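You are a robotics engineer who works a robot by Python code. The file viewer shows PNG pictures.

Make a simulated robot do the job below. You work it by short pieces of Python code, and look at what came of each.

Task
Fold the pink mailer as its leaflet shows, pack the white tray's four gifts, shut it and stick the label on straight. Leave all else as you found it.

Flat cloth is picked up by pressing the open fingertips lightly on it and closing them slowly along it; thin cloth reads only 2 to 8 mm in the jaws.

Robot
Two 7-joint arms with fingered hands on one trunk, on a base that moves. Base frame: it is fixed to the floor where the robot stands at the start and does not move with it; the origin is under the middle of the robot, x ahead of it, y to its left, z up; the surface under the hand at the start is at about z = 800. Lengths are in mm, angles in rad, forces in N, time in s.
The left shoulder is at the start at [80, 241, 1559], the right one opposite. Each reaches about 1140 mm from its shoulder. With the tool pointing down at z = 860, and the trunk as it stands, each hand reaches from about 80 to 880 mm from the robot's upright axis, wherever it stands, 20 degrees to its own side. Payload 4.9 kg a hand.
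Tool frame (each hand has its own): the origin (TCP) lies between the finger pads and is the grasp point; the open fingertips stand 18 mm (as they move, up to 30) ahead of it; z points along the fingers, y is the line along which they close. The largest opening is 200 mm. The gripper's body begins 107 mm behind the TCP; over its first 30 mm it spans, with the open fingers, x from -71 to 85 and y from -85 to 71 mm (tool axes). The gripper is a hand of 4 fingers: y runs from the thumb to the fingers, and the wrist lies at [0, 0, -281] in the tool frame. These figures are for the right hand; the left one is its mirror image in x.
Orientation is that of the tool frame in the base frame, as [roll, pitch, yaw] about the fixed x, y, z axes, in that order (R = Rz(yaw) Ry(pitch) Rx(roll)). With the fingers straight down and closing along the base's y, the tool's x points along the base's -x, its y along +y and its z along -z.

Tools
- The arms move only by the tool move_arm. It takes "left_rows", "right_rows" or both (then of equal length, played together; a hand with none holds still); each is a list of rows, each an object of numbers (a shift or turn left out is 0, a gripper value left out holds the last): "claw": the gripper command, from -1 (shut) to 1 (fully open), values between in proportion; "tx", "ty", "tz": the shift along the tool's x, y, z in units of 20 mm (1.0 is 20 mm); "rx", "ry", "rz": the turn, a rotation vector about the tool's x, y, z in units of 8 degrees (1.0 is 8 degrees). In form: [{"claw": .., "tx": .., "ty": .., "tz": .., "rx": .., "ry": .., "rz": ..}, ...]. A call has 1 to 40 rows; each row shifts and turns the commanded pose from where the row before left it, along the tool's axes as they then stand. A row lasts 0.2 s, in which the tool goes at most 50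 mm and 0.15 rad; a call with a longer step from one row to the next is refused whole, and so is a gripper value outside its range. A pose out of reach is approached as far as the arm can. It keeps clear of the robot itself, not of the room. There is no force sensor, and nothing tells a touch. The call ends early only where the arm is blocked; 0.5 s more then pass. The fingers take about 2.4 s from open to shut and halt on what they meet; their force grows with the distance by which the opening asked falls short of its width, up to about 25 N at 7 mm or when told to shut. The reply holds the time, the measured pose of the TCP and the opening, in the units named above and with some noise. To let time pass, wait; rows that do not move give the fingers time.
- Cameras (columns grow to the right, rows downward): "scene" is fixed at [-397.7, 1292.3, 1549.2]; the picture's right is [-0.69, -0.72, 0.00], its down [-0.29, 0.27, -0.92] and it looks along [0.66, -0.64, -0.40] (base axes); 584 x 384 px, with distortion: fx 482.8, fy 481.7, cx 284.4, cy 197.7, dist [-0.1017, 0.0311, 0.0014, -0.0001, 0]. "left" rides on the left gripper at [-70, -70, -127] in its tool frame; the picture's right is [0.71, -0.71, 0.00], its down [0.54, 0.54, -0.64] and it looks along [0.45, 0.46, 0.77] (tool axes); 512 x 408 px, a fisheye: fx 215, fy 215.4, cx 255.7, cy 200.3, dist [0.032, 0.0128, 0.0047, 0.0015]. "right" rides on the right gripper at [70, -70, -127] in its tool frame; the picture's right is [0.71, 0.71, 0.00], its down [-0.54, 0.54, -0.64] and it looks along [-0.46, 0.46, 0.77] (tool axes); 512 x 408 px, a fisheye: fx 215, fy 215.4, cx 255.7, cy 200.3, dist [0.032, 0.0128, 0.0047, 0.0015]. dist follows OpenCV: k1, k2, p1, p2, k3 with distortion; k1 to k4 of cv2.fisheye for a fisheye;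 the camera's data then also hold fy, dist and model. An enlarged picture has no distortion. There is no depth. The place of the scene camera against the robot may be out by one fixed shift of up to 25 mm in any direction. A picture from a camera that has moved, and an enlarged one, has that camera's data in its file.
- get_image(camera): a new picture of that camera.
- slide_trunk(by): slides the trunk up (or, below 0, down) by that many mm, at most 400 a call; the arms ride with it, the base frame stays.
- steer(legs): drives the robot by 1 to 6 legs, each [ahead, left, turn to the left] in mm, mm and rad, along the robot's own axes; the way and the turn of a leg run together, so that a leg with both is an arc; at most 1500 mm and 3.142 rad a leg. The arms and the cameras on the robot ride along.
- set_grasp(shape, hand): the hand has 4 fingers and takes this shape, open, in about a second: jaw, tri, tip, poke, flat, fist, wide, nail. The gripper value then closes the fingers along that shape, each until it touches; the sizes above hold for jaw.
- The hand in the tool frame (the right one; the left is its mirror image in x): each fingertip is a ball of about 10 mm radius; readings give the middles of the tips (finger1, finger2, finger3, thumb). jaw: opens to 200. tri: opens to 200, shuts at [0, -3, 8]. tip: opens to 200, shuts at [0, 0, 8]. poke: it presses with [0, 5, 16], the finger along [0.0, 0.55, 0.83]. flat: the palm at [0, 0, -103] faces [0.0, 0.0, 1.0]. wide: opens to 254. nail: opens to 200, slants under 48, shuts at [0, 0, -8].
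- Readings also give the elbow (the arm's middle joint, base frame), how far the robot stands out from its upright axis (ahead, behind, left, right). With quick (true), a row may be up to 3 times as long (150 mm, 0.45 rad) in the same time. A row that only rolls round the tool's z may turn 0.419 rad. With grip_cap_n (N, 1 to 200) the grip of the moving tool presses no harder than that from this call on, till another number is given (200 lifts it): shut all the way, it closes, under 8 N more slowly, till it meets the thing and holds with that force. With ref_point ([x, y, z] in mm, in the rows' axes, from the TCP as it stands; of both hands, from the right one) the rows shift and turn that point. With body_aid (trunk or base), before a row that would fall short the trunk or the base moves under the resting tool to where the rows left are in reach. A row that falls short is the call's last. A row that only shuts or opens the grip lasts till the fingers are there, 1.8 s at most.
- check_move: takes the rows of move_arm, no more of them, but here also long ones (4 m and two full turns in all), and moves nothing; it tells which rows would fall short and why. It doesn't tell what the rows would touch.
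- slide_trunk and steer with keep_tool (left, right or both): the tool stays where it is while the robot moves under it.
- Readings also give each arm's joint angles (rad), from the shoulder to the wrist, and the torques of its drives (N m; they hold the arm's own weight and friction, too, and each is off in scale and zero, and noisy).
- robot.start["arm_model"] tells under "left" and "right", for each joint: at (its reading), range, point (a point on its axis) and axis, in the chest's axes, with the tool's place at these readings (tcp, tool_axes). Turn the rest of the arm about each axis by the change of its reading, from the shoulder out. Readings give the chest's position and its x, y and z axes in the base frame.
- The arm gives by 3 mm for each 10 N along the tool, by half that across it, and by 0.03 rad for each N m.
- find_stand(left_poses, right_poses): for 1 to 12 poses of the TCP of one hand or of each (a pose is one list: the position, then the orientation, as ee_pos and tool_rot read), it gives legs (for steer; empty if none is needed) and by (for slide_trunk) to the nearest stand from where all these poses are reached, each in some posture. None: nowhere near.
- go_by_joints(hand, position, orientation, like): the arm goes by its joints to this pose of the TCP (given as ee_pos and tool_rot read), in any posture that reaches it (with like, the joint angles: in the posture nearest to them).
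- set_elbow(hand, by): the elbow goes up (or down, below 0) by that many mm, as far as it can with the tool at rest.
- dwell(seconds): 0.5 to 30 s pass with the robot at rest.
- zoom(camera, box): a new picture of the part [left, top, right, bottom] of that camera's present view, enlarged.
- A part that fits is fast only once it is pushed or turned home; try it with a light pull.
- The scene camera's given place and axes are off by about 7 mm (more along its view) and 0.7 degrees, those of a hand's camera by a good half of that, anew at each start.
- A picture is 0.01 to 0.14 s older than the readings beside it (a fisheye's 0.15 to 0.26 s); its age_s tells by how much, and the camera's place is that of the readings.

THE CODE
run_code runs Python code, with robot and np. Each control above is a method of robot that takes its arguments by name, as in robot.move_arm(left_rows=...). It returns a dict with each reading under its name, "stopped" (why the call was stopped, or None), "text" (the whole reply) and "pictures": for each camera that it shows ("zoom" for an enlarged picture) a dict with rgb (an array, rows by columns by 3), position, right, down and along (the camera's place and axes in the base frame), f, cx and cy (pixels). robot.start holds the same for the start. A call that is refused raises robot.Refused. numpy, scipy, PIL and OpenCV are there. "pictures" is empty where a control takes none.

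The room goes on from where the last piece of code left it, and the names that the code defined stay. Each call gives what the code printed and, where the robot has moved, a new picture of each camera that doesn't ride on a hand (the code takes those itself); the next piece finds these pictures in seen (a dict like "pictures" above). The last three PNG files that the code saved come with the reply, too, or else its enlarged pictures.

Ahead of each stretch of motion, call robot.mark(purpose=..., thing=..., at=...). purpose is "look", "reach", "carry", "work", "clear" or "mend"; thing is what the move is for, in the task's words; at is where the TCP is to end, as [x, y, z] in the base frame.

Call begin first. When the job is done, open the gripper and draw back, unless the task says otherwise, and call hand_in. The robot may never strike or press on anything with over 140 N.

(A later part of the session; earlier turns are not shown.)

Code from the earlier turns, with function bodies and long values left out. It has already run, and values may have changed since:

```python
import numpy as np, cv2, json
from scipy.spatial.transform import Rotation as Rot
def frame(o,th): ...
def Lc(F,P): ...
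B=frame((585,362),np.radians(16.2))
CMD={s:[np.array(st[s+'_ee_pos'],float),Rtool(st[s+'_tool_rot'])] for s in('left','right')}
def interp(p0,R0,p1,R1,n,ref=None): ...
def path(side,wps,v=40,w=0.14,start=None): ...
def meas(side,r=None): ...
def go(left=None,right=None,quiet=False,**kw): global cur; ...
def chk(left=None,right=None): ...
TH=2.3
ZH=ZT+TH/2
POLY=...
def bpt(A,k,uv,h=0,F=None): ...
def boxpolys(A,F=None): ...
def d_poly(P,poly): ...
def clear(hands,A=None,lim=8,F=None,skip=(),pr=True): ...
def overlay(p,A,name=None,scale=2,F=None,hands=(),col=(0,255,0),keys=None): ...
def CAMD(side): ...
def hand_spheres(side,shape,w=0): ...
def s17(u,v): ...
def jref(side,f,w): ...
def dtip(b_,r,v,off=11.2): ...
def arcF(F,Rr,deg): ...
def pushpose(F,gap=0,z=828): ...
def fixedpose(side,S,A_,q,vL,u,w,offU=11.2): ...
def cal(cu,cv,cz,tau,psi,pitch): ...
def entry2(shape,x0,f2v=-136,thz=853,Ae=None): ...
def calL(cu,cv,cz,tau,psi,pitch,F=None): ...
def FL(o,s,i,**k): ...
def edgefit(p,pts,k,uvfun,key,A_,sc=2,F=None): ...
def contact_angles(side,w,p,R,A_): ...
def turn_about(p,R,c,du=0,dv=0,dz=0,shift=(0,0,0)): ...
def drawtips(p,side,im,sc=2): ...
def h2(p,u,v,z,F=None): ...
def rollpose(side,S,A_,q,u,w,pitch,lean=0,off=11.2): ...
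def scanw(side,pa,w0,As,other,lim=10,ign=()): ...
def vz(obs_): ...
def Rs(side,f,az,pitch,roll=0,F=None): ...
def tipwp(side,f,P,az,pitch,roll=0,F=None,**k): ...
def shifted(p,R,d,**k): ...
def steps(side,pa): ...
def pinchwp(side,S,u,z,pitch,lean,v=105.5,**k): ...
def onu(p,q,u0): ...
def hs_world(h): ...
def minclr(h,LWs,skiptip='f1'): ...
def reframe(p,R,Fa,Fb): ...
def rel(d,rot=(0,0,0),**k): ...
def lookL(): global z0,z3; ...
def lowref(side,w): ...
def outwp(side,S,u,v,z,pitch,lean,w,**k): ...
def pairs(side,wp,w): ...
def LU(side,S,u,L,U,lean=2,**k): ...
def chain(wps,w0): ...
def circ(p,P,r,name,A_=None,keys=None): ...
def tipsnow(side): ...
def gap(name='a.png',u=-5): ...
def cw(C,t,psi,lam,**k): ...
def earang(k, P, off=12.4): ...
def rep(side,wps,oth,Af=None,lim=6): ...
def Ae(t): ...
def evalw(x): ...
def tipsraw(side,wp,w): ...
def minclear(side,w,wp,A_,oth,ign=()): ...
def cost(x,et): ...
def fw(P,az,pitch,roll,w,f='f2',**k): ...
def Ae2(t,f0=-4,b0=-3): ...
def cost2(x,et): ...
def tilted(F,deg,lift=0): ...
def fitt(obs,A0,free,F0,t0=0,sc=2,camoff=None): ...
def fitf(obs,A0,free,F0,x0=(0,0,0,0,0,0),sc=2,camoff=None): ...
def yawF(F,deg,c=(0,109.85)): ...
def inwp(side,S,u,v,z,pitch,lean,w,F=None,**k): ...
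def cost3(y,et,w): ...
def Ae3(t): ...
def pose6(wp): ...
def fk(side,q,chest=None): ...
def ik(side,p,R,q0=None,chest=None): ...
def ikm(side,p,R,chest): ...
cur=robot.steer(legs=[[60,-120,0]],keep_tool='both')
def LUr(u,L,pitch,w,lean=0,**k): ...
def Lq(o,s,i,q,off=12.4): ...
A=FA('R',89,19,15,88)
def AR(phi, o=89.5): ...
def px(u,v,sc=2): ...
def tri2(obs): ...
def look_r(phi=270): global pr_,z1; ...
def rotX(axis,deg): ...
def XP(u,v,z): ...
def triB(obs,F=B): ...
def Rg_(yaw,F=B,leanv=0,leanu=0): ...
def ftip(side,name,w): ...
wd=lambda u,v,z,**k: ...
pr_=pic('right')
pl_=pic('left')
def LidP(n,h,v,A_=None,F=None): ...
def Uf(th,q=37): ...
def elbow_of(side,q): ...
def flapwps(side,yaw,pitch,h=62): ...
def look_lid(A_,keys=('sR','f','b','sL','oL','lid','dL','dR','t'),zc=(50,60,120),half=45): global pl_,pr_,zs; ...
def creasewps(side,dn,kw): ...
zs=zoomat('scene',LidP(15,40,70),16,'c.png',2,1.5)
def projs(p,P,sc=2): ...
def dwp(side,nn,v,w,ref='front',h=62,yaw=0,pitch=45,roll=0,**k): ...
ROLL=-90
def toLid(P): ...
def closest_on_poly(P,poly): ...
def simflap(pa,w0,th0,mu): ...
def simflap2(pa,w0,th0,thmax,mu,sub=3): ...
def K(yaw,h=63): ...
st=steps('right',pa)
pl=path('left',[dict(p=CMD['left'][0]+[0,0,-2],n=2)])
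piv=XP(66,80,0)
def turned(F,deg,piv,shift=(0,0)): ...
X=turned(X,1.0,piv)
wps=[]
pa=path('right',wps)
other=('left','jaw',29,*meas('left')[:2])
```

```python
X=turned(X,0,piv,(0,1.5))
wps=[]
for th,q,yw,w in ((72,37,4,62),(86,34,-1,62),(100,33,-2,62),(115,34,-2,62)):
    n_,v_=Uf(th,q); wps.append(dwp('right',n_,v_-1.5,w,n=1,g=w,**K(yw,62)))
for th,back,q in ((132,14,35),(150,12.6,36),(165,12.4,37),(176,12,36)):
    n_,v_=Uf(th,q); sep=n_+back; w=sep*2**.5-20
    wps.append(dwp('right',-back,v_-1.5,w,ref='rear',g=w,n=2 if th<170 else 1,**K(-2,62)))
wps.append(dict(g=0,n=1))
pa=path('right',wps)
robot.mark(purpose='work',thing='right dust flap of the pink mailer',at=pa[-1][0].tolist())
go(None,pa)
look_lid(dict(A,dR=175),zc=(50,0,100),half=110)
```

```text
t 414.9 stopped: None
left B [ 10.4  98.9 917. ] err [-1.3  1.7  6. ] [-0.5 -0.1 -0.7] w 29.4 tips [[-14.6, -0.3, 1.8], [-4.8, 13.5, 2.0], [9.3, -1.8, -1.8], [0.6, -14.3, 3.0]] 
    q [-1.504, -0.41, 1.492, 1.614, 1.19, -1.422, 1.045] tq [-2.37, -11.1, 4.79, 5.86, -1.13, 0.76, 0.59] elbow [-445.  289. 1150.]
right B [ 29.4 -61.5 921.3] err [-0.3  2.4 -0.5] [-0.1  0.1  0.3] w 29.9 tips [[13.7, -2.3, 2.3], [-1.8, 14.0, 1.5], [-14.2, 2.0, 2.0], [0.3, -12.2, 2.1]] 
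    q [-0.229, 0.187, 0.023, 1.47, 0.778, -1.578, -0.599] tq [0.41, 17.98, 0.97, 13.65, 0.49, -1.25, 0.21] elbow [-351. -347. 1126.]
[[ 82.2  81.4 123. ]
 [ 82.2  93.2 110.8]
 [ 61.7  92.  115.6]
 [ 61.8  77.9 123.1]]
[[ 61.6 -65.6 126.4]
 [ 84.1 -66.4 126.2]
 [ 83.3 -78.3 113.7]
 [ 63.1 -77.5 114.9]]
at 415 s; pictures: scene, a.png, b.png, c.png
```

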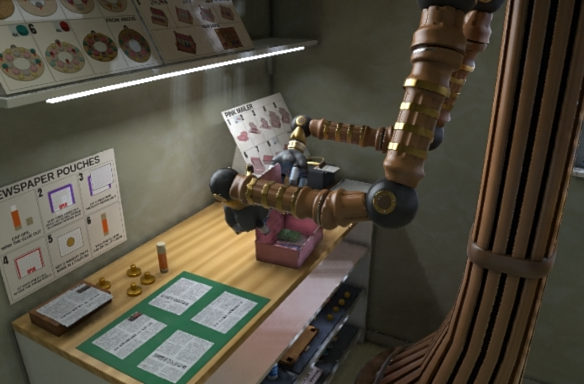

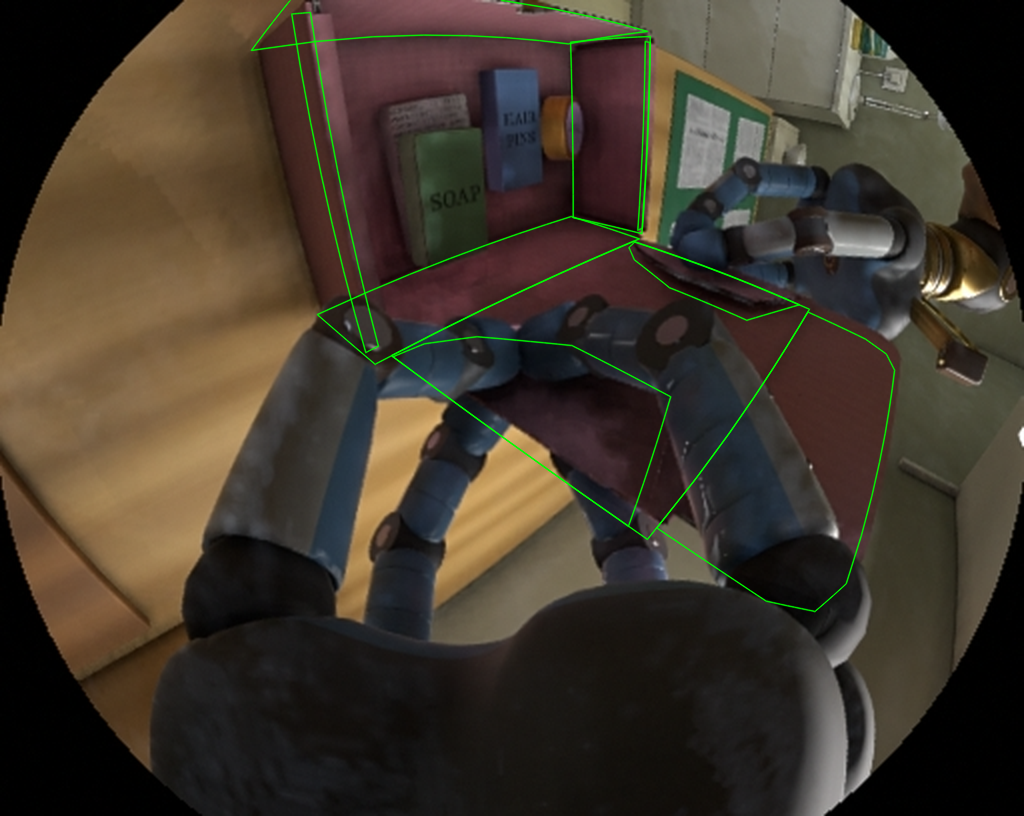

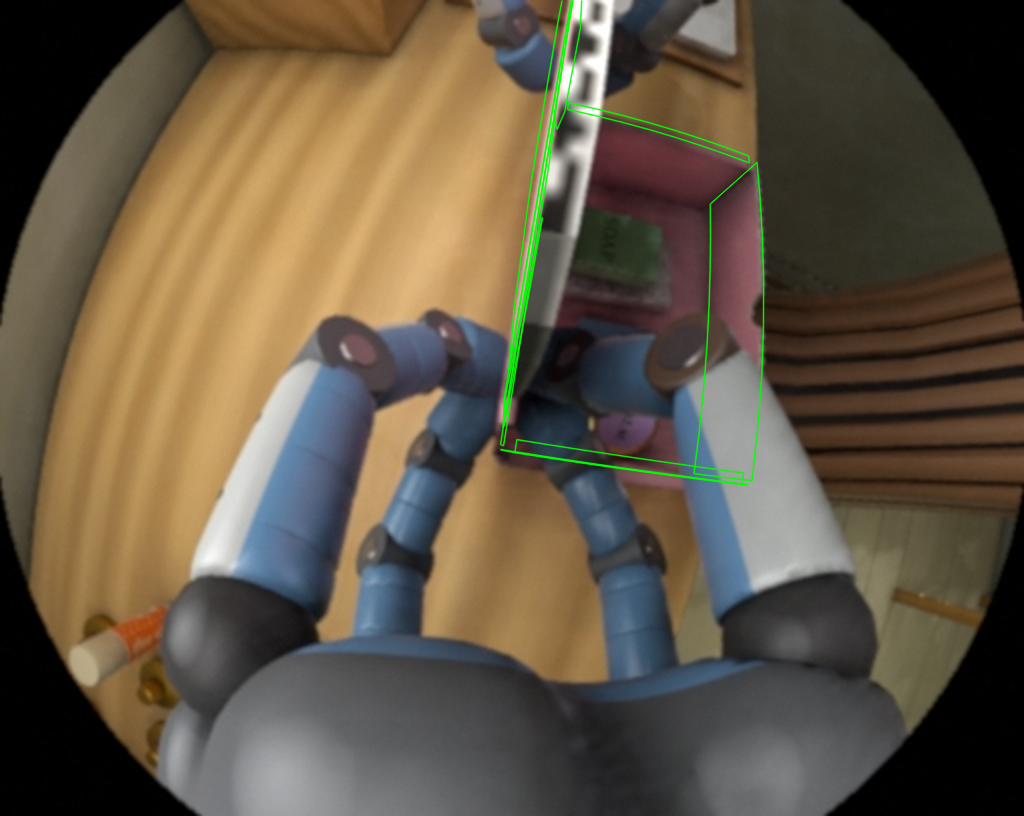

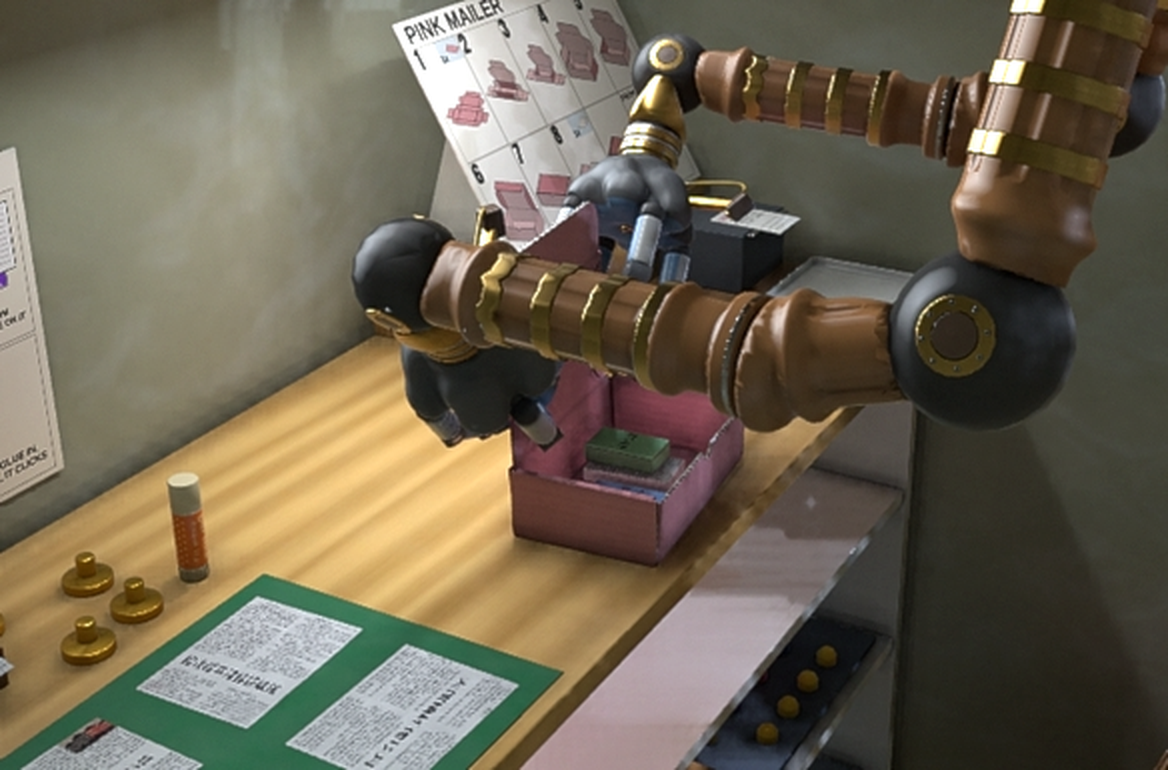

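```python
print({k:v for k,v in POLY.items() if k in('t','lid','f','b','sR','oR','dR','base','bot')}); print(list(POLY)); print(list(cur.keys()))
from PIL import Image
im=Image.fromarray(pr_['rgb']).resize((1536,1224),Image.LANCZOS); im=Image.fromarray(np.clip(np.array(im)*1.5,0,255).astype('uint8')); im.save('a.png')
```

```text
{'base': [(-66.5, -108.7), (-66.5, 108.7), (66.5, 108.7), (66.5, -108.7)], 'f': [(-66.5, -106), (-66.5, 106), (-129.5, 106), (-129.5, -106)], 'b': [(66.5, -106), (66.5, 106), (129.7, 106), (129.7, -106)], 'lid': [(129.7, -97.5), (129.7, 97.5), (257.7, 97.5), (257.7, -97.5)], 'dR': [(131, -97.5), (135, -112), (150, -130), (186, -151), (233, -151), (251, -97.5)], 't': [(257.7, -92.5), (257.7, 92.5), (295, 92.5), (309, 86.5), (315, 72), (315, -72), (309, -86.5), (295, -92.5)], 'oR': [(-68, -108.7), (68, -108.7), (68, -172), (-68, -172)], 'sR': [(-64, -172), (64, -172), (64, -178.3), (-64, -178.3)]}
['base', 'f', 'b', 'eBL', 'eBR', 'eFL', 'eFR', 'lid', 'dL', 'dR', 't', 'oL', 'sL', 'iL', 'oR', 'sR', 'iR']
['stopped', 'text', 'time', 'left_ee_pos', 'left_tool_rot', 'left_grip_width', 'left_shape', 'left_fingertips', 'left_joint angles', 'left_joint torques', 'left_elbow', 'right_ee_pos', 'right_tool_rot', 'right_grip_width', 'right_shape', 'right_fingertips', 'right_joint angles', 'right_joint torques', 'right_elbow', "right joints allow a turn about the tool's z of", 'trunk travel left (down, up)', 'robot x, y, heading', 'stands out', 'chest position', 'chest axes', 'pictures']
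at 415 s; pictures: a.png
```

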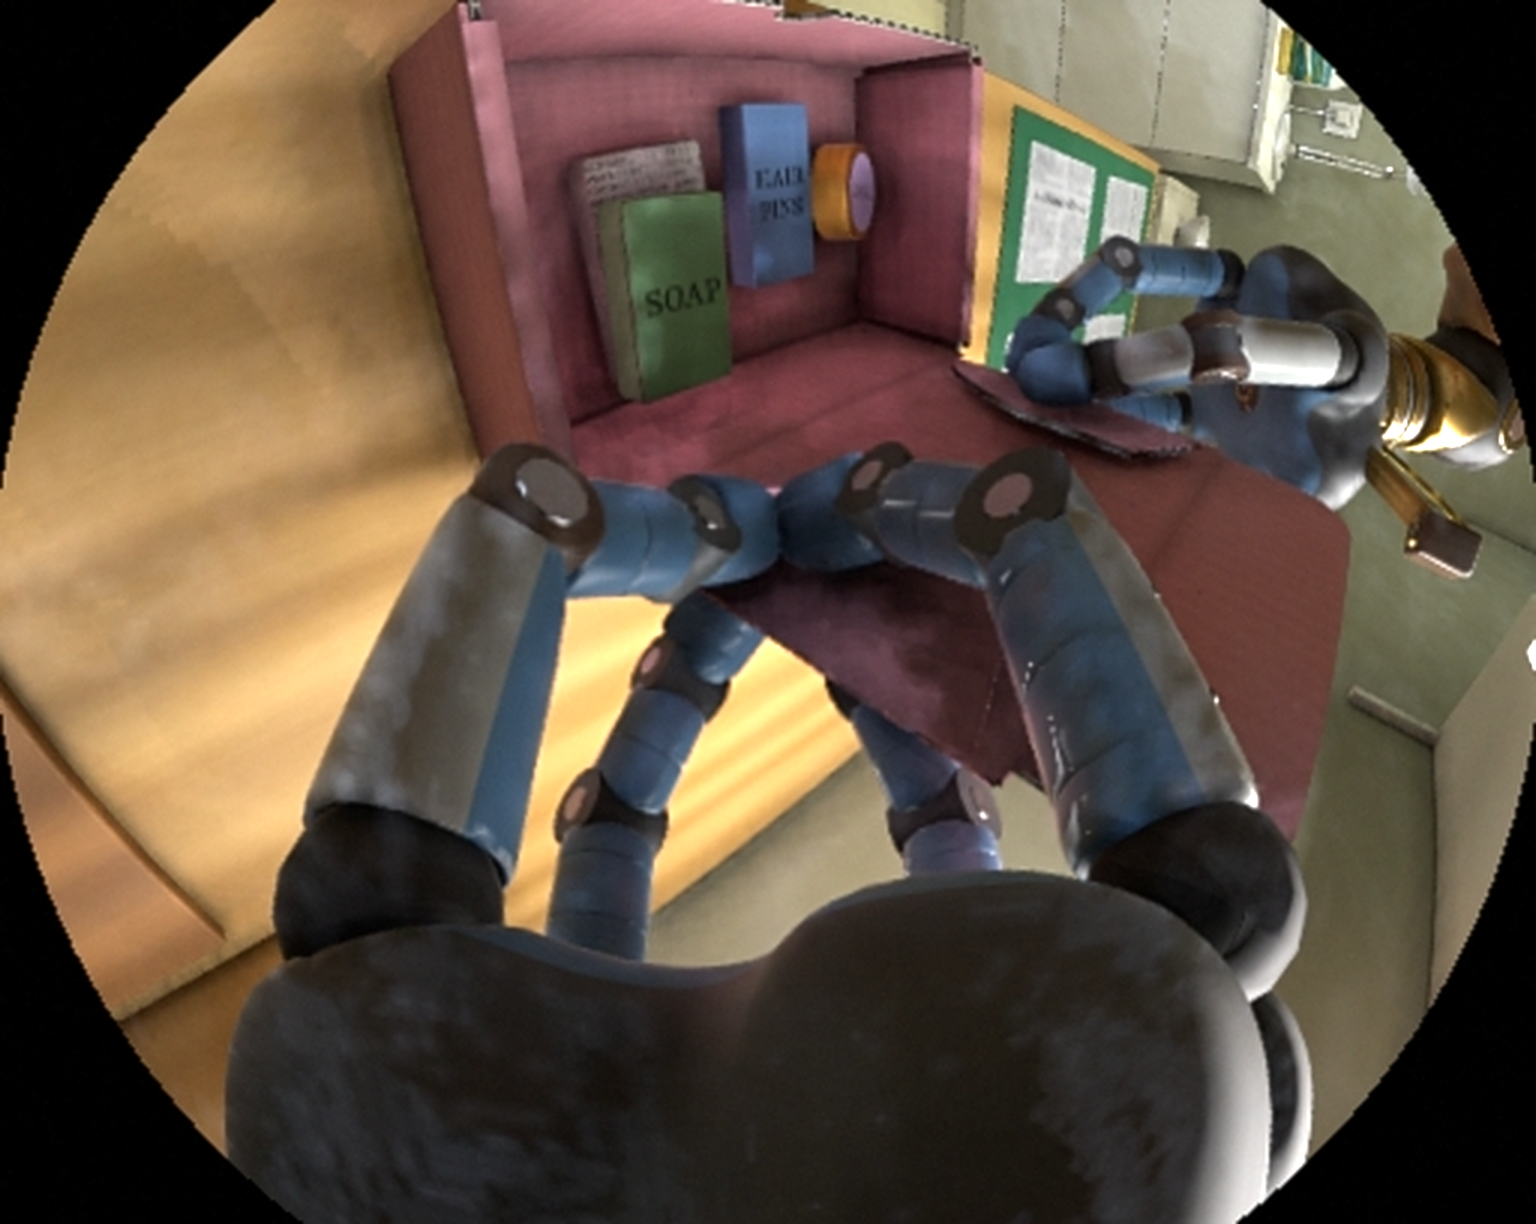

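```python
X=turned(X,0,piv,(0,4))
print(TH,ZH)
def Rt(pitch,leanv=0): return Rg_(90,X,leanv,pitch-90)   # pitch<90: wrist toward the robot
R_=Rt(70); print((X['R'].T@R_[:,2]).round(2),(X['R'].T@(R_@CAMD('right'))).round(2))
def fref(w,s=1): return s*CAMD('right')*(w/2+10)/2**.5+[0,0,8]   # front pair = camera side
def TP(phi,th,q,v,n=-11): return bpt(dict(A,lid=phi,t=th),'t',(257.7+q,v),n,X)
def twp(phi,th,q,pitch,w,v=0,n_=-11,**k):
    R=Rt(pitch); r=fref(w); return dict(p=TP(phi,th,q,v,n_)-R@r,R=R,ref=r,**k)
for pit in (105,100,95,90,80):
    wp=twp(1.5,0,50,pit,60,10); q,e=ik('right',wp['p'],wp['R']); print(pit,q.round(2),round(e,1))
for phi,th,pit in ((3,90,90),(30,95,70),(63,105,45),(75,100,45),(90,90,80)):
    wp=twp(phi,th,32,pit,60,10); q,e=ik('right',wp['p'],wp['R']); print(phi,pit,q.round(2),round(e,1))
```

```text
2.3 800.65
[ 0.34 -0.   -0.94] [-0.94  0.   -0.34]
105 [-0.3   0.79 -0.59  1.08  0.6  -1.96 -0.02] 0.0
100 [-0.3   0.74 -0.56  1.19  0.5  -1.96 -0.02] 0.0
95 [-0.33  0.67 -0.49  1.3   0.38 -1.96 -0.04] 0.0
90 [-0.45  0.59 -0.3   1.39  0.18 -1.96 -0.13] 0.0
80 [-0.47  0.5  -0.29  1.55  0.04 -1.89 -0.14] 0.0
3 90 [-0.48  0.47 -0.28  1.49  0.14 -1.94 -0.11] 0.0
30 70 [-0.57  0.17 -0.32  1.82 -0.19 -1.73 -0.06] 0.0
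63 45 [-0.65 -0.12 -0.41  1.81 -0.69 -1.25  0.22] 0.0
75 45 [-0.66 -0.13 -0.41  1.76 -0.72 -1.21  0.27] 0.0
90 80 [-0.58  0.12 -0.31  1.59 -0.09 -1.57 -0.01] 0.0
at 415 s; pictures: none, as the robot has not moved
```

```python
def simtuck(pa,w0,start,phi=1.5,th0=0,mu=0.9,sub=2):
    w=w0; th=th0; prev=None; out=[]; p0,R0=start; full=[]
    for p_,R_,g in pa:
        w1=w if g is None else (g+1)*100
        for j,(a,b) in enumerate(interp(p0,R0,p_,R_,sub,None)): full.append((a,b,w+(w1-w)*(j+1)/sub))
        p0,R0,w=p_,R_,w1
    for p_,R_,w in full:
        S,N=hand_spheres('right','jaw',w); P=S[:,:3]@R_.T+p_
        def dist(t):
            poly=boxpolys(dict(A,lid=phi,t=t),X)['t']; return d_poly(P,poly)-S[:,3]-1.5,poly
        d,poly=dist(th)
        while d.min()<=0 and th<150: th+=0.5; d,poly=dist(th)
        i=d.argmin(); c=closest_on_poly(P[i],poly); nrm=(c-P[i])/np.linalg.norm(c-P[i])
        if prev is not None and th>prev[1]:
            ax=LidP(0,0,1)-LidP(0,0,0); o=LidP(1.15,128,0)
            vf=np.cross(ax,c-o); vf*=np.sign(vf@nrm); vrel=(P[i]-prev[0][i])-vf*np.radians(th-prev[1]); vrel-=nrm*(vrel@nrm)
            f=nrm+mu*vrel/(np.linalg.norm(vrel)+1e-9); Mf=3.7*min(th+4.5,16.5+0.42*(th-12)); f*=Mf/(f@vf); fx=X['R'].T@f
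            out.append((round(th),N[i],round(float(np.linalg.norm(vf))),round(float(-fx[0]),1),round(float(-fx[2]),1),round(float(np.linalg.norm(vrel)),1)))
        prev=(P,th)
    return out
VT=5
rel=[dict(g=34,n=1)]
for th,w in ((155,40),(135,48),(115,56),(96,62)):
    n_,v_=Uf(th,37); rel.append(dwp('right',-12.5,v_,w,ref='rear',g=w,n=1,**K(-2,62)))
def vwp(n,h,v,leanv,pitch,w,**k):
    R=Rt(pitch,leanv); r=fref(w); return dict(p=LidP(n,h,v)-R@r,R=R,ref=r,**k)
way=[vwp(25,72,-152,-40,88,62,n=1),vwp(-26,125,-135,-22,87,62,n=3),vwp(-30,168,-60,-5,86,62,n=2),vwp(-22,178,VT,0,85,62,n=2)]
pa1=path('right',rel+way); print(steps('right',pa1))
other=('left','jaw',29,*meas('left')[:2])
Aa=dict(A,dR=96,t=0)
scanw('right',pa1,30,Aa,other,lim=15)
chk(None,pa1)
push=[twp(1.5,th,q,pt,62,VT,n=1) for th,q,pt in ((5,50,85),(17,49,85),(30,47,85),(43,44,85),(56,41,84),(69,38.5,82),(82,36.5,80),(95,35,78))]
pa2=path('right',push,start=pa1[-1][:2])
print(simtuck(pa2,62,pa1[-1][:2]))
chk(None,pa1+pa2)
scanw('right',pa2,62,[dict(Aa,t=t) for t in (5,17,30,43,56,69,82,95)],other,lim=15)
for t in (60,80,90,100,110): print(t,clear([other],dict(Aa,t=t),lim=25,pr=False))
```

```text
Traceback (most recent call last):
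  File "code387", line 27, in <module>
    way=[vwp(25,72,-152,-40,88,62,n=1),vwp(-26,125,-135,-22,87,62,n=3),vwp(-30,168,-60,-5,86,62,n=2),vwp(-22,178,VT,0,85,62,n=2)]
         ~~~^^^^^^^^^^^^^^^^^^^^^^^^^^
TypeError: vwp() got multiple values for argument 'n'
at 415 s; pictures: none, as the robot has not moved
```

```python
def vwp(nn,h,v,leanv,pitch,w,**k):
    R=Rt(pitch,leanv); r=fref(w); return dict(p=LidP(nn,h,v)-R@r,R=R,ref=r,**k)
print(toLid(rel[-1]['p']+rel[-1]['R']@fref(62)))
way=[vwp(25,58,-152,-40,88,62,n=1),vwp(-26,115,-140,-22,87,62,n=3),vwp(-30,168,-65,-6,86,62,n=2),vwp(-22,178,VT,0,85,62,n=2)]
pa1=path('right',rel+way); print(steps('right',pa1))
other=('left','jaw',29,*meas('left')[:2])
Aa=dict(A,dR=96,t=0)
scanw('right',pa1,30,Aa,other,lim=15)
push=[twp(1.5,th,q,pt,62,VT,n=1) for th,q,pt in ((5,50,85),(17,49,85),(30,47,85),(43,44,85),(56,41,84),(69,38.5,82),(82,36.5,80),(95,35,78))]
pa2=path('right',push,start=pa1[-1][:2])
print(simtuck(pa2,62,pa1[-1][:2]))
chk(None,pa1+pa2)
scanw('right',pa2,62,[dict(Aa,t=t) for t in (5,17,30,43,56,69,82,95)],other,lim=15)
for t in (60,80,90,100,110): print(t,clear([other],dict(Aa,t=t),lim=25,pr=False))
```

```text
[  46.16287421   41.5        -124.42846131]
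[(0, np.float64(0.0)), (13, np.float64(0.0)), (13, np.float64(0.0)), (15, np.float64(0.0)), (15, np.float64(0.0)), (39, np.float64(7.0)), (26, np.float64(6.0)), (26, np.float64(6.0)), (26, np.float64(6.0)), (47, np.float64(8.0)), (47, np.float64(8.0)), (36, np.float64(3.0)), (36, np.float64(3.0))]
0 34 [(-11.4, 'r:th.dist', 'dR'), (5.7, 'r:f3.tip', 'lid')]
1 40 [(-7.7, 'r:th.tip', 'dR'), (0.4, 'r:f3.tip', 'lid')]
2 48 [(-10.6, 'r:f1.mid', 'dR'), (1.4, 'r:f2.tip', 'lid')]
3 56 [(-11.1, 'r:f1.dist', 'dR'), (1.4, 'r:f2.tip', 'lid')]
4 62 [(0.0, 'r:f1.tip', 'dR'), (3.9, 'r:f2.tip', 'lid')]
5 62 []
6 62 []
7 62 [(9.9, 'r:f1.dist', 'dR'), (9.9, 'r:f1.dist', 'lid'), (15.0, 'r:f1.dist', 't')]
8 62 [(5.4, 'r:f1.mid', 't'), (14.1, 'r:f1.dist', 'lid')]
9 62 [(-7.0, 'r:f1.mid', 't')]
10 62 [(6.1, 'r:f1.mid', 't')]
11 62 [(2.4, 'r:th.mid', 't')]
12 62 [(2.6, 'r:th.dist', 't'), (17.9, 'f1.prox', 'cam')]
[(12, 'th.dist', 57, 1.2, -0.4, 2.1), (18, 'th.dist', 57, 1.3, -0.3, 1.1), (22, 'th.dist', 57, 1.5, -0.2, 1.6), (28, 'th.dist', 57, 1.7, -0.2, 0.5), (33, 'th.dist', 55, 2.2, -0.5, 1.1), (38, 'f1.tip', 44, 0.7, 3.1, 0.2), (46, 'f1.tip', 43, 3.5, 0.0, 0.5), (52, 'f1.tip', 41, -0.1, 4.1, 0.1), (58, 'f1.tip', 40, 4.4, 1.0, 0.4), (65, 'th.tip', 38, 4.7, 1.7, 0.1), (72, 'th.tip', 37, 5.0, 2.5, 0.7), (78, 'th.tip', 36, 5.2, 3.3, 0.4), (85, 'f1.tip', 35, 5.2, 4.3, 0.9), (92, 'th.tip', 34, 5.1, 5.3, 0.7), (98, 'th.tip', 33, 4.8, 6.3, 1.2)]
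every row is in reach
right fingertips at the last pose, as now bent (base frame): [[584.0, 389.0, 1009.0], [603.0, 398.0, 1014.0], [610.0, 382.0, 1014.0], [592.0, 374.0, 1010.0]]
0 62 [(-5.2, 'r:th.dist', 't'), (22.2, 'f1.prox', 'cam')]
1 62 [(-3.1, 'r:th.dist', 't'), (27.0, 'f1.prox', 'cam')]
2 62 [(-1.0, 'r:th.dist', 't'), (32.9, 'f1.prox', 'cam')]
3 62 [(-0.2, 'r:f1.tip', 't'), (38.4, 'f1.prox', 'cam')]
4 62 [(-0.1, 'r:f1.tip', 't'), (38.1, 'f2.prox', 'cam')]
5 62 [(-0.2, 'r:th.tip', 't'), (33.2, 'f2.prox', 'cam')]
6 62 [(-0.2, 'r:f1.tip', 't'), (29.5, 'f2.prox', 'cam')]
7 62 [(-0.1, 'r:th.tip', 't'), (24.6, 'f1.dist', 'th.prox')]
60 [(0.7, 'l:f2.tip', 'lid'), (0.8, 'l:f2.tip', 'dL'), (7.2, 'l:th.prox', 't')]
80 [(-5.3, 'l:th.prox', 't'), (0.7, 'l:f2.tip', 'lid'), (0.8, 'l:f2.tip', 'dL')]
90 [(-10.4, 'l:th.prox', 't'), (0.7, 'l:f2.tip', 'lid'), (0.8, 'l:f2.tip', 'dL')]
100 [(-10.9, 'l:th.prox', 't'), (0.7, 'l:f2.tip', 'lid'), (0.8, 'l:f2.tip', 'dL')]
110 [(-11.1, 'l:th.mid', 't'), (0.7, 'l:f2.tip', 'lid'), (0.8, 'l:f2.tip', 'dL')]
at 415 s; pictures: scene
```

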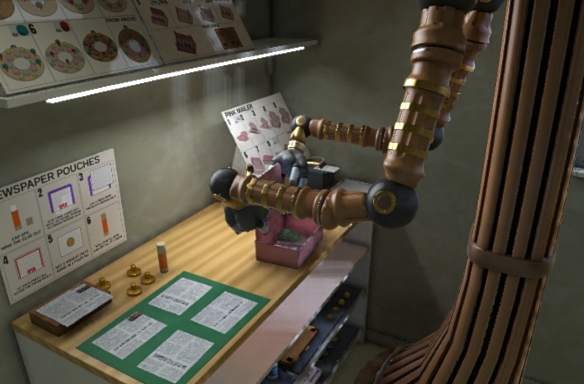

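```python
pL,RL=meas('left')[:2]
cL=pL+RL@np.array([0,0,2.])
nax=LidP(1,0,0)-LidP(0,0,0)
for d in (0,10,15,20,25):
    Rr=Rot.from_rotvec(nax*np.radians(d)).as_matrix(); R2=Rr@RL; p2=cL+Rr@(pL-cL)
    print(d,'pitch',round(np.degrees(np.arcsin(-R2[2,2]))),[[min([x[0] for x in clear([('left','jaw',w,p2-R2[:,2]*dz,R2)],dict(Aa,t=t),lim=60,pr=False) if x[2]=='t']) for t in (70,80,90,100,110)] for w,dz in((9,5),(29,0))],
      [x for x in clear([('left','jaw',29,p2,R2)],Aa,lim=25,pr=False) if x[2] not in('lid','dL')], ik('left',p2,R2)[0].round(2))
```

```text
0 pitch 44 [[2.5, -1.6, -7.8, -8.3, -11.4], [0.3, -5.3, -10.4, -10.9, -11.1]] [] [-1.52 -0.41  1.51  1.6   1.2  -1.42  1.04]
10 pitch 34 [[12.2, 7.2, 1.9, -4.0, -6.7], [8.9, 2.6, -2.6, -10.9, -11.4]] [(24.2, 'l:f2.tip', 'b')] [-1.53 -0.38  1.58  1.48  1.36 -1.44  0.9 ]
15 pitch 29 [[17.2, 11.3, 5.6, 0.7, -1.6], [12.8, 6.6, -0.7, -6.8, -9.9]] [(23.7, 'l:f2.tip', 'b')] [-1.55 -0.37  1.62  1.41  1.44 -1.45  0.84]
20 pitch 24 [[20.8, 15.4, 10.1, 5.9, 3.0], [15.8, 9.4, 3.1, -1.6, -5.4]] [(23.3, 'l:f2.tip', 'b'), (24.1, 'l:f3.mid', 'oL'), (24.1, 'l:f3.mid', 'sL'), (24.7, 'l:f3.mid', 'iL')] [-1.59 -0.37  1.67  1.34  1.52 -1.47  0.77]
25 pitch 19 [[25.2, 20.1, 15.2, 11.2, 7.7], [19.0, 13.2, 7.8, 3.7, -0.6]] [(21.2, 'l:f3.mid', 'oL'), (21.2, 'l:f3.mid', 'sL'), (22.1, 'l:f2.mid', 'b'), (22.3, 'l:f3.mid', 'iL'), (24.5, 'l:f3.mid', 'eBL')] [-1.63 -0.36  1.72  1.26  1.61 -1.49  0.71]
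at 415 s; pictures: none, as the robot has not moved
```

```python
pC,RC=CMD['left']; Rr=Rot.from_rotvec(nax*np.radians(25)).as_matrix()
cC=cL+(pC-pL)
pl=path('left',[dict(p=cC+Rr@(pC-cC)+[0,0,1.0],R=Rr@RC,ref=np.array([0,0,2.]),n=4)])
VT=15
way=[vwp(22,56,-154,-40,88,62,n=1),vwp(-40,108,-142,-22,87,62,n=3),vwp(-42,162,-66,-6,86,62,n=2),vwp(-27,178,VT,0,85,62,n=2)]
pa1=path('right',[dict(n=3)]+rel+way); print(steps('right',pa1)); print(steps('left',pl))
other=('left','jaw',20,pl[-1][0]+[0,0,5],pl[-1][1])
scanw('right',pa1[7:],62,Aa,other,lim=20)
chk(pl,pa1)
for p_,R_,g in pa1[7:]: print(ik('right',p_,R_)[0].round(2))
```

```text
[(0, np.float64(0.0)), (0, np.float64(0.0)), (0, np.float64(0.0)), (0, np.float64(0.0)), (13, np.float64(0.0)), (13, np.float64(0.0)), (15, np.float64(0.0)), (15, np.float64(0.0)), (41, np.float64(7.0)), (28, np.float64(6.0)), (28, np.float64(6.0)), (28, np.float64(6.0)), (48, np.float64(8.0)), (48, np.float64(8.0)), (42, np.float64(3.0)), (42, np.float64(3.0))]
[(0, np.float64(6.3)), (0, np.float64(6.3)), (0, np.float64(6.3)), (0, np.float64(6.3))]
0 62 [(0.0, 'r:f1.tip', 'dR'), (3.9, 'r:f2.tip', 'lid')]
1 62 []
2 62 [(17.4, 'r:f1.tip', 'dR'), (17.4, 'r:f1.tip', 'lid')]
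3 62 [(12.6, 'r:f1.mid', 'lid'), (13.2, 'r:f1.mid', 'dR'), (17.0, 'r:f1.mid', 't')]
4 62 [(9.5, 'r:f1.prox', 't')]
5 62 [(0.5, 'r:f1.mid', 't')]
6 62 [(12.7, 'r:f1.mid', 't')]
7 62 [(7.5, 'r:th.mid', 't')]
8 62 [(6.7, 'r:th.mid', 't')]
every row is in reach
left fingertips at the last pose, as now bent (base frame): [[581.0, 460.0, 918.0], [579.0, 465.0, 903.0], [561.0, 457.0, 907.0], [565.0, 449.0, 920.0]]
right fingertips at the last pose, as now bent (base frame): [[641.0, 424.0, 1046.0], [660.0, 433.0, 1048.0], [668.0, 417.0, 1048.0], [649.0, 408.0, 1046.0]]
[-0.17  0.15  0.06  1.49  0.78 -1.63 -0.68]
[-0.14  0.18  0.06  1.53  0.69 -1.66 -0.72]
[-0.16  0.23  0.02  1.55  0.59 -1.68 -0.65]
[-0.18  0.29 -0.02  1.54  0.49 -1.71 -0.59]
[-0.19  0.35 -0.07  1.52  0.4  -1.74 -0.53]
[-0.27  0.41 -0.14  1.54  0.28 -1.8  -0.41]
[-0.34  0.49 -0.22  1.5   0.18 -1.87 -0.3 ]
[-0.4   0.53 -0.26  1.47  0.14 -1.89 -0.21]
[-0.46  0.58 -0.29  1.41  0.11 -1.9  -0.14]
at 415 s; pictures: scene
```

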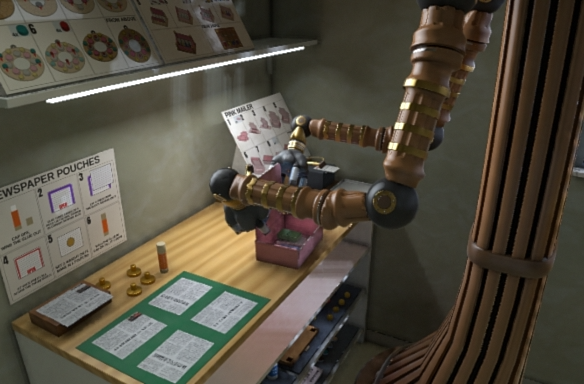

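```python
pl=path('left',[dict(p=cC+Rr@(pC-cC)+[0,0,1.0],R=Rr@RC,ref=np.array([0,0,2.]),n=4)])
way=[vwp(20,56,-156,-40,88,62,n=1),vwp(-54,112,-146,-22,87,62,n=3),vwp(-48,174,-70,-6,86,62,n=3),vwp(-29,178,VT,0,85,62,n=2)]
pa1=path('right',[dict(n=4)]+rel+way); st=steps('right',pa1); print(st)
assert max(s[0] for s in st)<50 and max(s[1] for s in st)<8.5
scanw('right',pa1[9:],62,Aa,other,lim=14)
robot.mark(purpose='reach',thing='tuck flap of the pink mailer',at=pa1[-1][0].tolist())
go(pl,pa1)
look_lid(dict(A,dR=96,t=0),zc=(50,0,120),half=110)
```

```text
[(0, np.float64(0.0)), (0, np.float64(0.0)), (0, np.float64(0.0)), (0, np.float64(0.0)), (0, np.float64(0.0)), (13, np.float64(0.0)), (13, np.float64(0.0)), (15, np.float64(0.0)), (15, np.float64(0.0)), (43, np.float64(7.0)), (32, np.float64(6.0)), (31, np.float64(6.0)), (31, np.float64(6.0)), (34, np.float64(5.3)), (34, np.float64(5.3)), (34, np.float64(5.3)), (44, np.float64(3.0)), (44, np.float64(3.0))]
0 62 []
1 62 []
2 62 []
3 62 []
4 62 [(11.5, 'r:f1.prox', 't')]
5 62 []
6 62 []
7 62 []
8 62 [(8.3, 'r:th.mid', 't')]
t 419.6 stopped: None
left B [ 11.7  99.7 911.2] err [ 0.   2.  -0.1] [ 0.3 -0.  -0.4] w 28.6 tips [[-15.6, -0.3, 3.1], [-5.1, 11.0, 1.6], [9.4, -3.3, -1.8], [0.6, -14.3, 3.0]] 
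    q [-1.604, -0.361, 1.689, 1.285, 1.597, -1.48, 0.724] tq [-2.59, -13.63, 4.21, 8.68, 0.73, -0.7, 0.45] elbow [-425.  272. 1141.]
right B [  83.7   38.7 1047.7] err [-1.1  1.6 -2.7] [-0.2  0.2  0.2] w 61.4 tips [[41.3, -0.8, 7.9], [-0.5, 41.6, 8.3], [-41.2, 0.1, 8.0], [0.2, -39.5, 7.4]] 
    q [-0.487, 0.569, -0.253, 1.426, 0.089, -1.908, -0.157] tq [0.68, 30.67, 3.48, 15.06, -0.68, 0.05, 0.09] elbow [-237. -234. 1204.]
[[ 84.6  79.9 119.5]
 [ 82.3  86.4 105.7]
 [ 62.   86.8 109.6]
 [ 63.4  77.5 121.1]]
[[107.8  45.2 237.8]
 [167.2  45.9 242.3]
 [166.8 -12.2 242.7]
 [109.7 -11.2 238.6]]
at 420 s; pictures: scene, a.png, b.png, c.png
```

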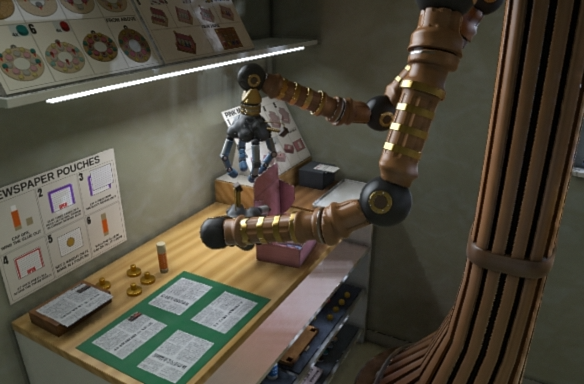

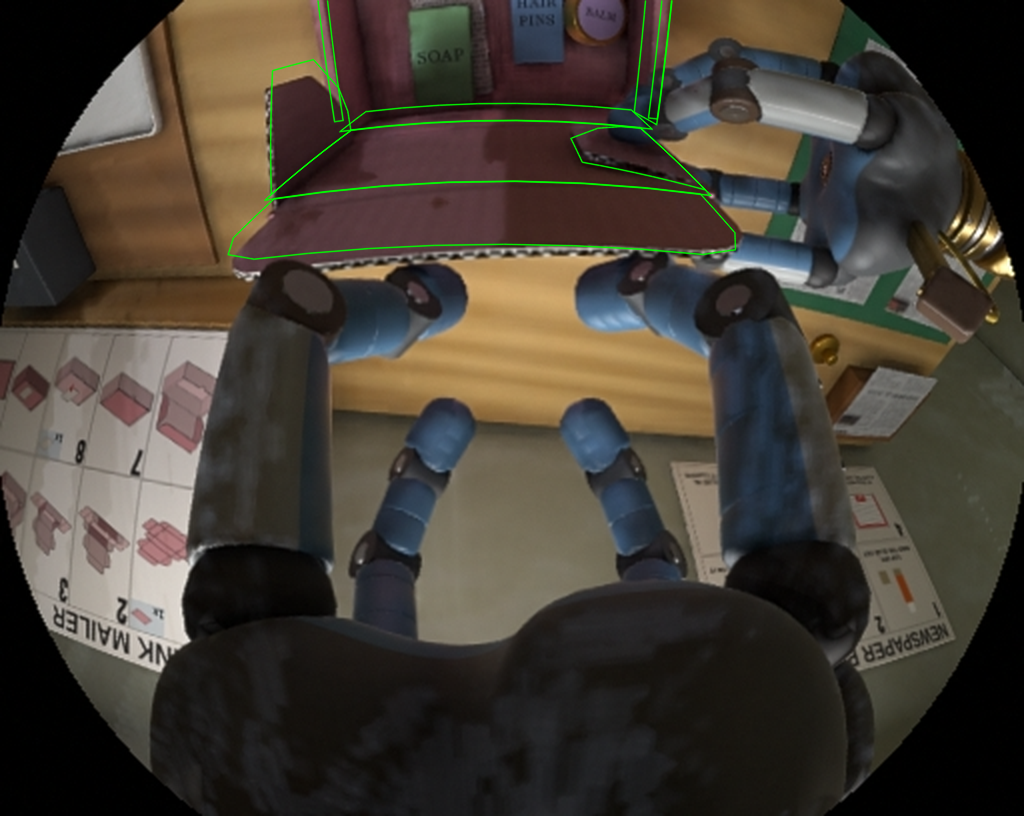

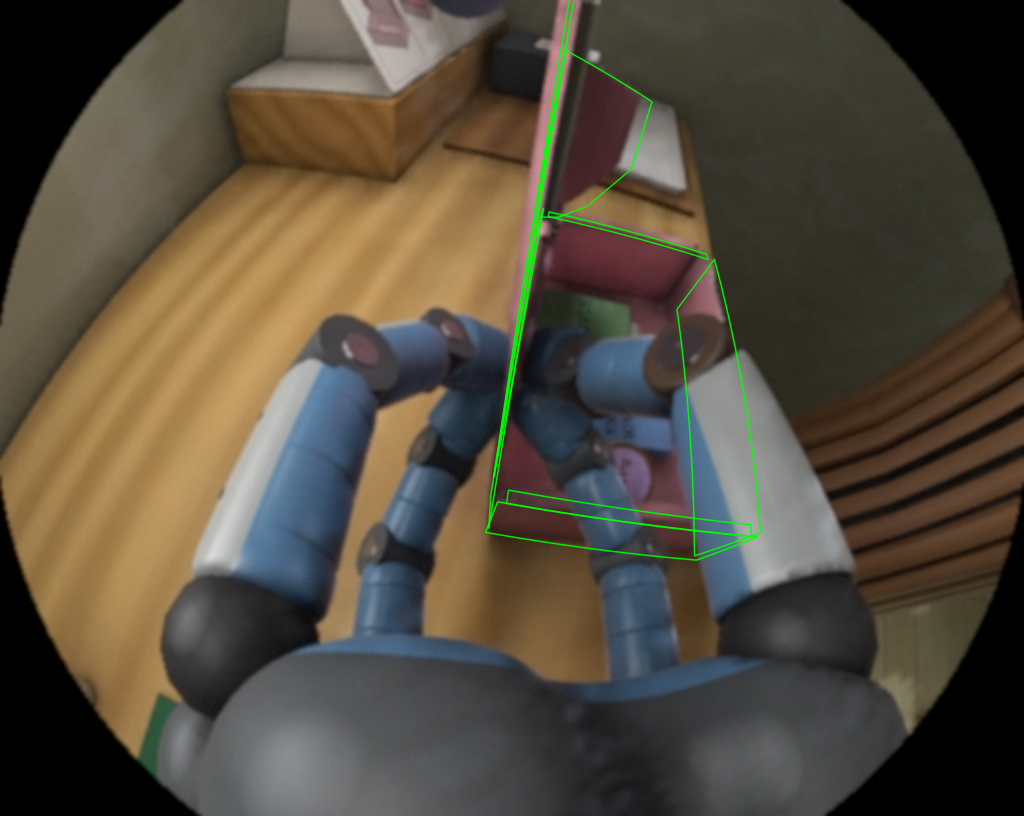

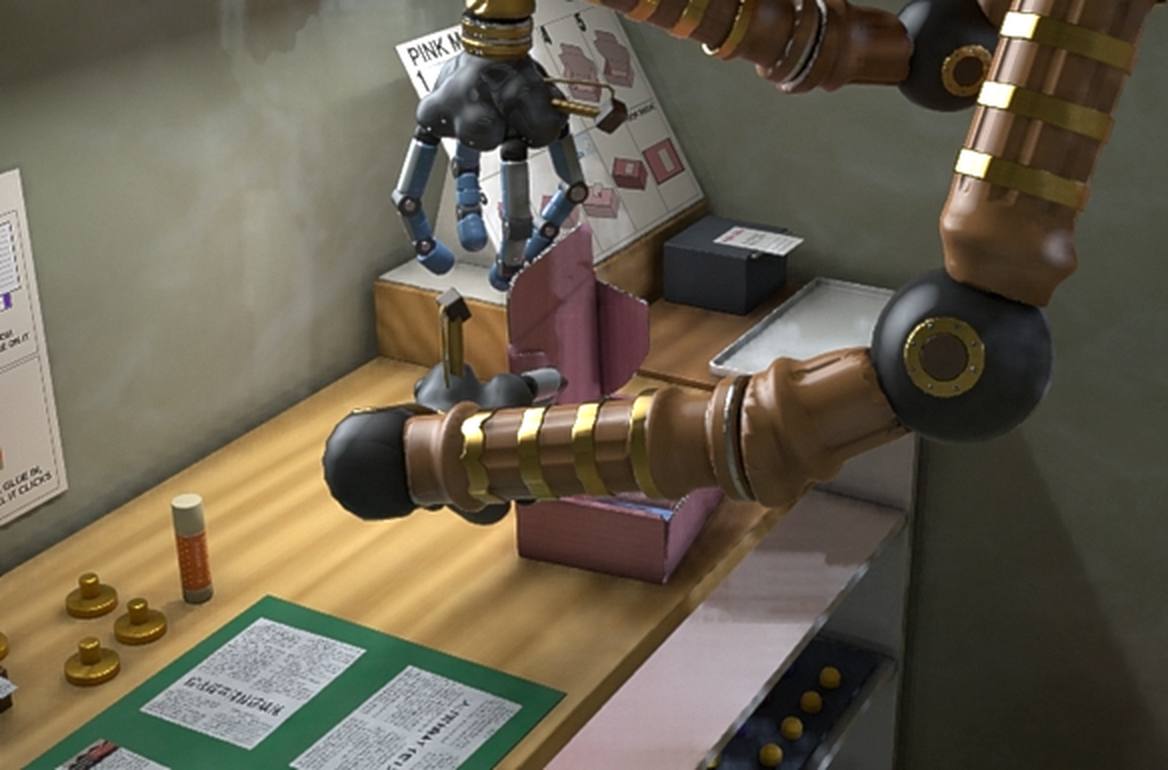

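```python
def big(p,box,name,sc=4,gain=1.6):
    x0,y0,x1,y1=box  # in scale-2 px
    im=Image.fromarray(p['rgb']).crop((x0//2,y0//2,x1//2,y1//2)); im=im.resize((im.width*sc,im.height*sc),Image.LANCZOS)
    Image.fromarray(np.clip(np.array(im)*gain,0,255).astype('uint8')).save(name)
big(pr_,(200,0,800,320),'a.png',4,1.7)
big(pl_,(440,0,840,600),'b.png',4,1.5)
```

```text
at 420 s; pictures: a.png, b.png
```

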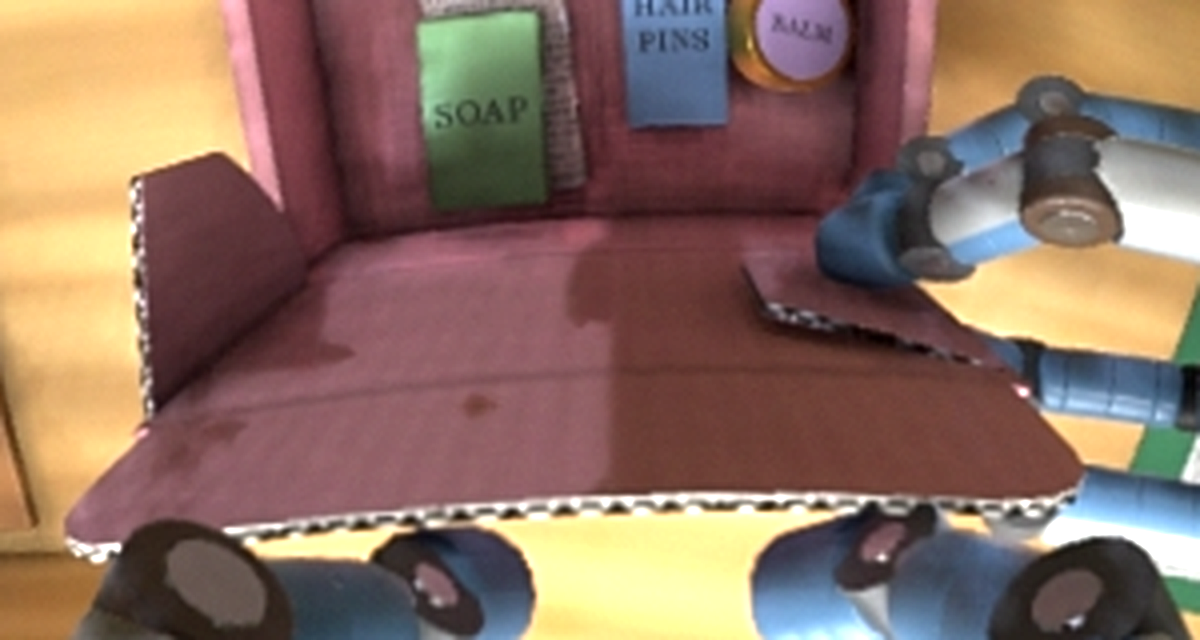

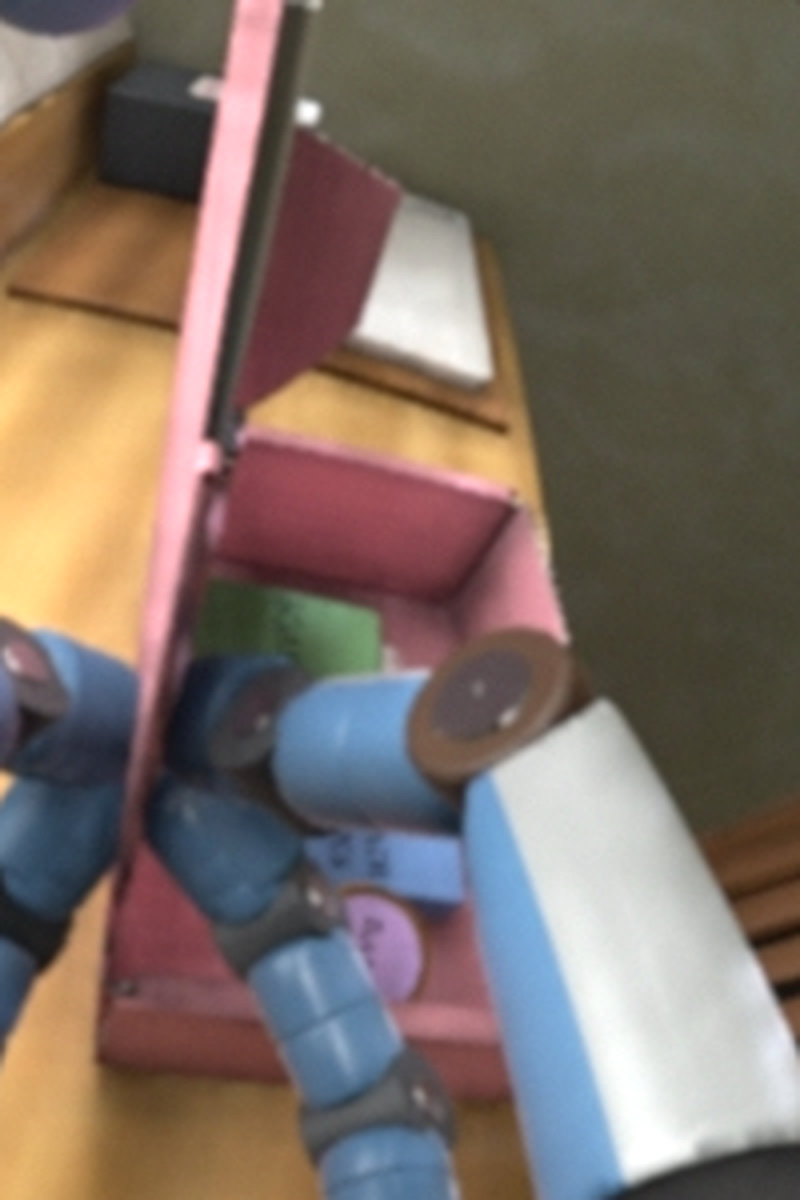

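```python
ra=lambda x,y:(200+x/2,y/2); lb=lambda x,y:(440+x/2,y/2)
obs=[(pr_,ra(138,180),'dR',(233,-151)),(pr_,ra(220,153),'dR',(186,-151)),(pr_,ra(143,430),'lid',(257.7,-97.5)),(pr_,ra(1024,391),'lid',(257.7,97.5)),
(pr_,ra(768,312),'dL',(233,151)),(pr_,ra(741,259),'dL',(186,151)),(pr_,ra(70,540),'t',(309,-86.5)),(pr_,ra(1082,482),'t',(309,86.5)),
(pl_,lb(402,190),'dR',(233,-151)),(pl_,lb(353,335),'dR',(186,-151)),(pl_,lb(100,1060),'base',(66.5,109.8,0)),(pl_,lb(512,494),'sR',(-64,-175,0)),(pl_,lb(245,430),'sR',(64,-175,0)),
(zs,(519,554),'base',(67.5,109.8,0)),(zs,(666,582),'base',(-67.5,109.8,0))]
A2,X2,_=fitt(obs[:13],dict(A,dR=92,t=0),['dR','lid','t','dL'],X,camoff=[pl_])
A3,X3,_=fitt(obs[:8],dict(A,dR=92,t=0),['dR','lid','t','dL'],X)
print(Lc(B,X2['o']),np.degrees(X2['th']-B['th']))
```

```text
shift [-0.  -4.3  1.9] tilt 0.8 cam [1.8 3.8 5.7] {'dR': 96.0, 'lid': -1.4, 't': 7.1, 'dL': 170.0} res [ 0.7  2.9  1.9  1.6  0.5  0.6  1.5  1.4  1.6  5.   4.4  5.4 12.6]
shift [ 3.1 -3.4  2.7] tilt 0.2 cam [-0.  0.  0.] {'dR': 93.9, 'lid': 0.6, 't': 3.6, 'dL': 170.3} res [0.6 0.7 1.1 0.8 0.6 1.1 0.7 0.8]
[-50.31871731   3.41308653   0.        ] 7.935859856753911
at 420 s; pictures: none, as the robot has not moved
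```

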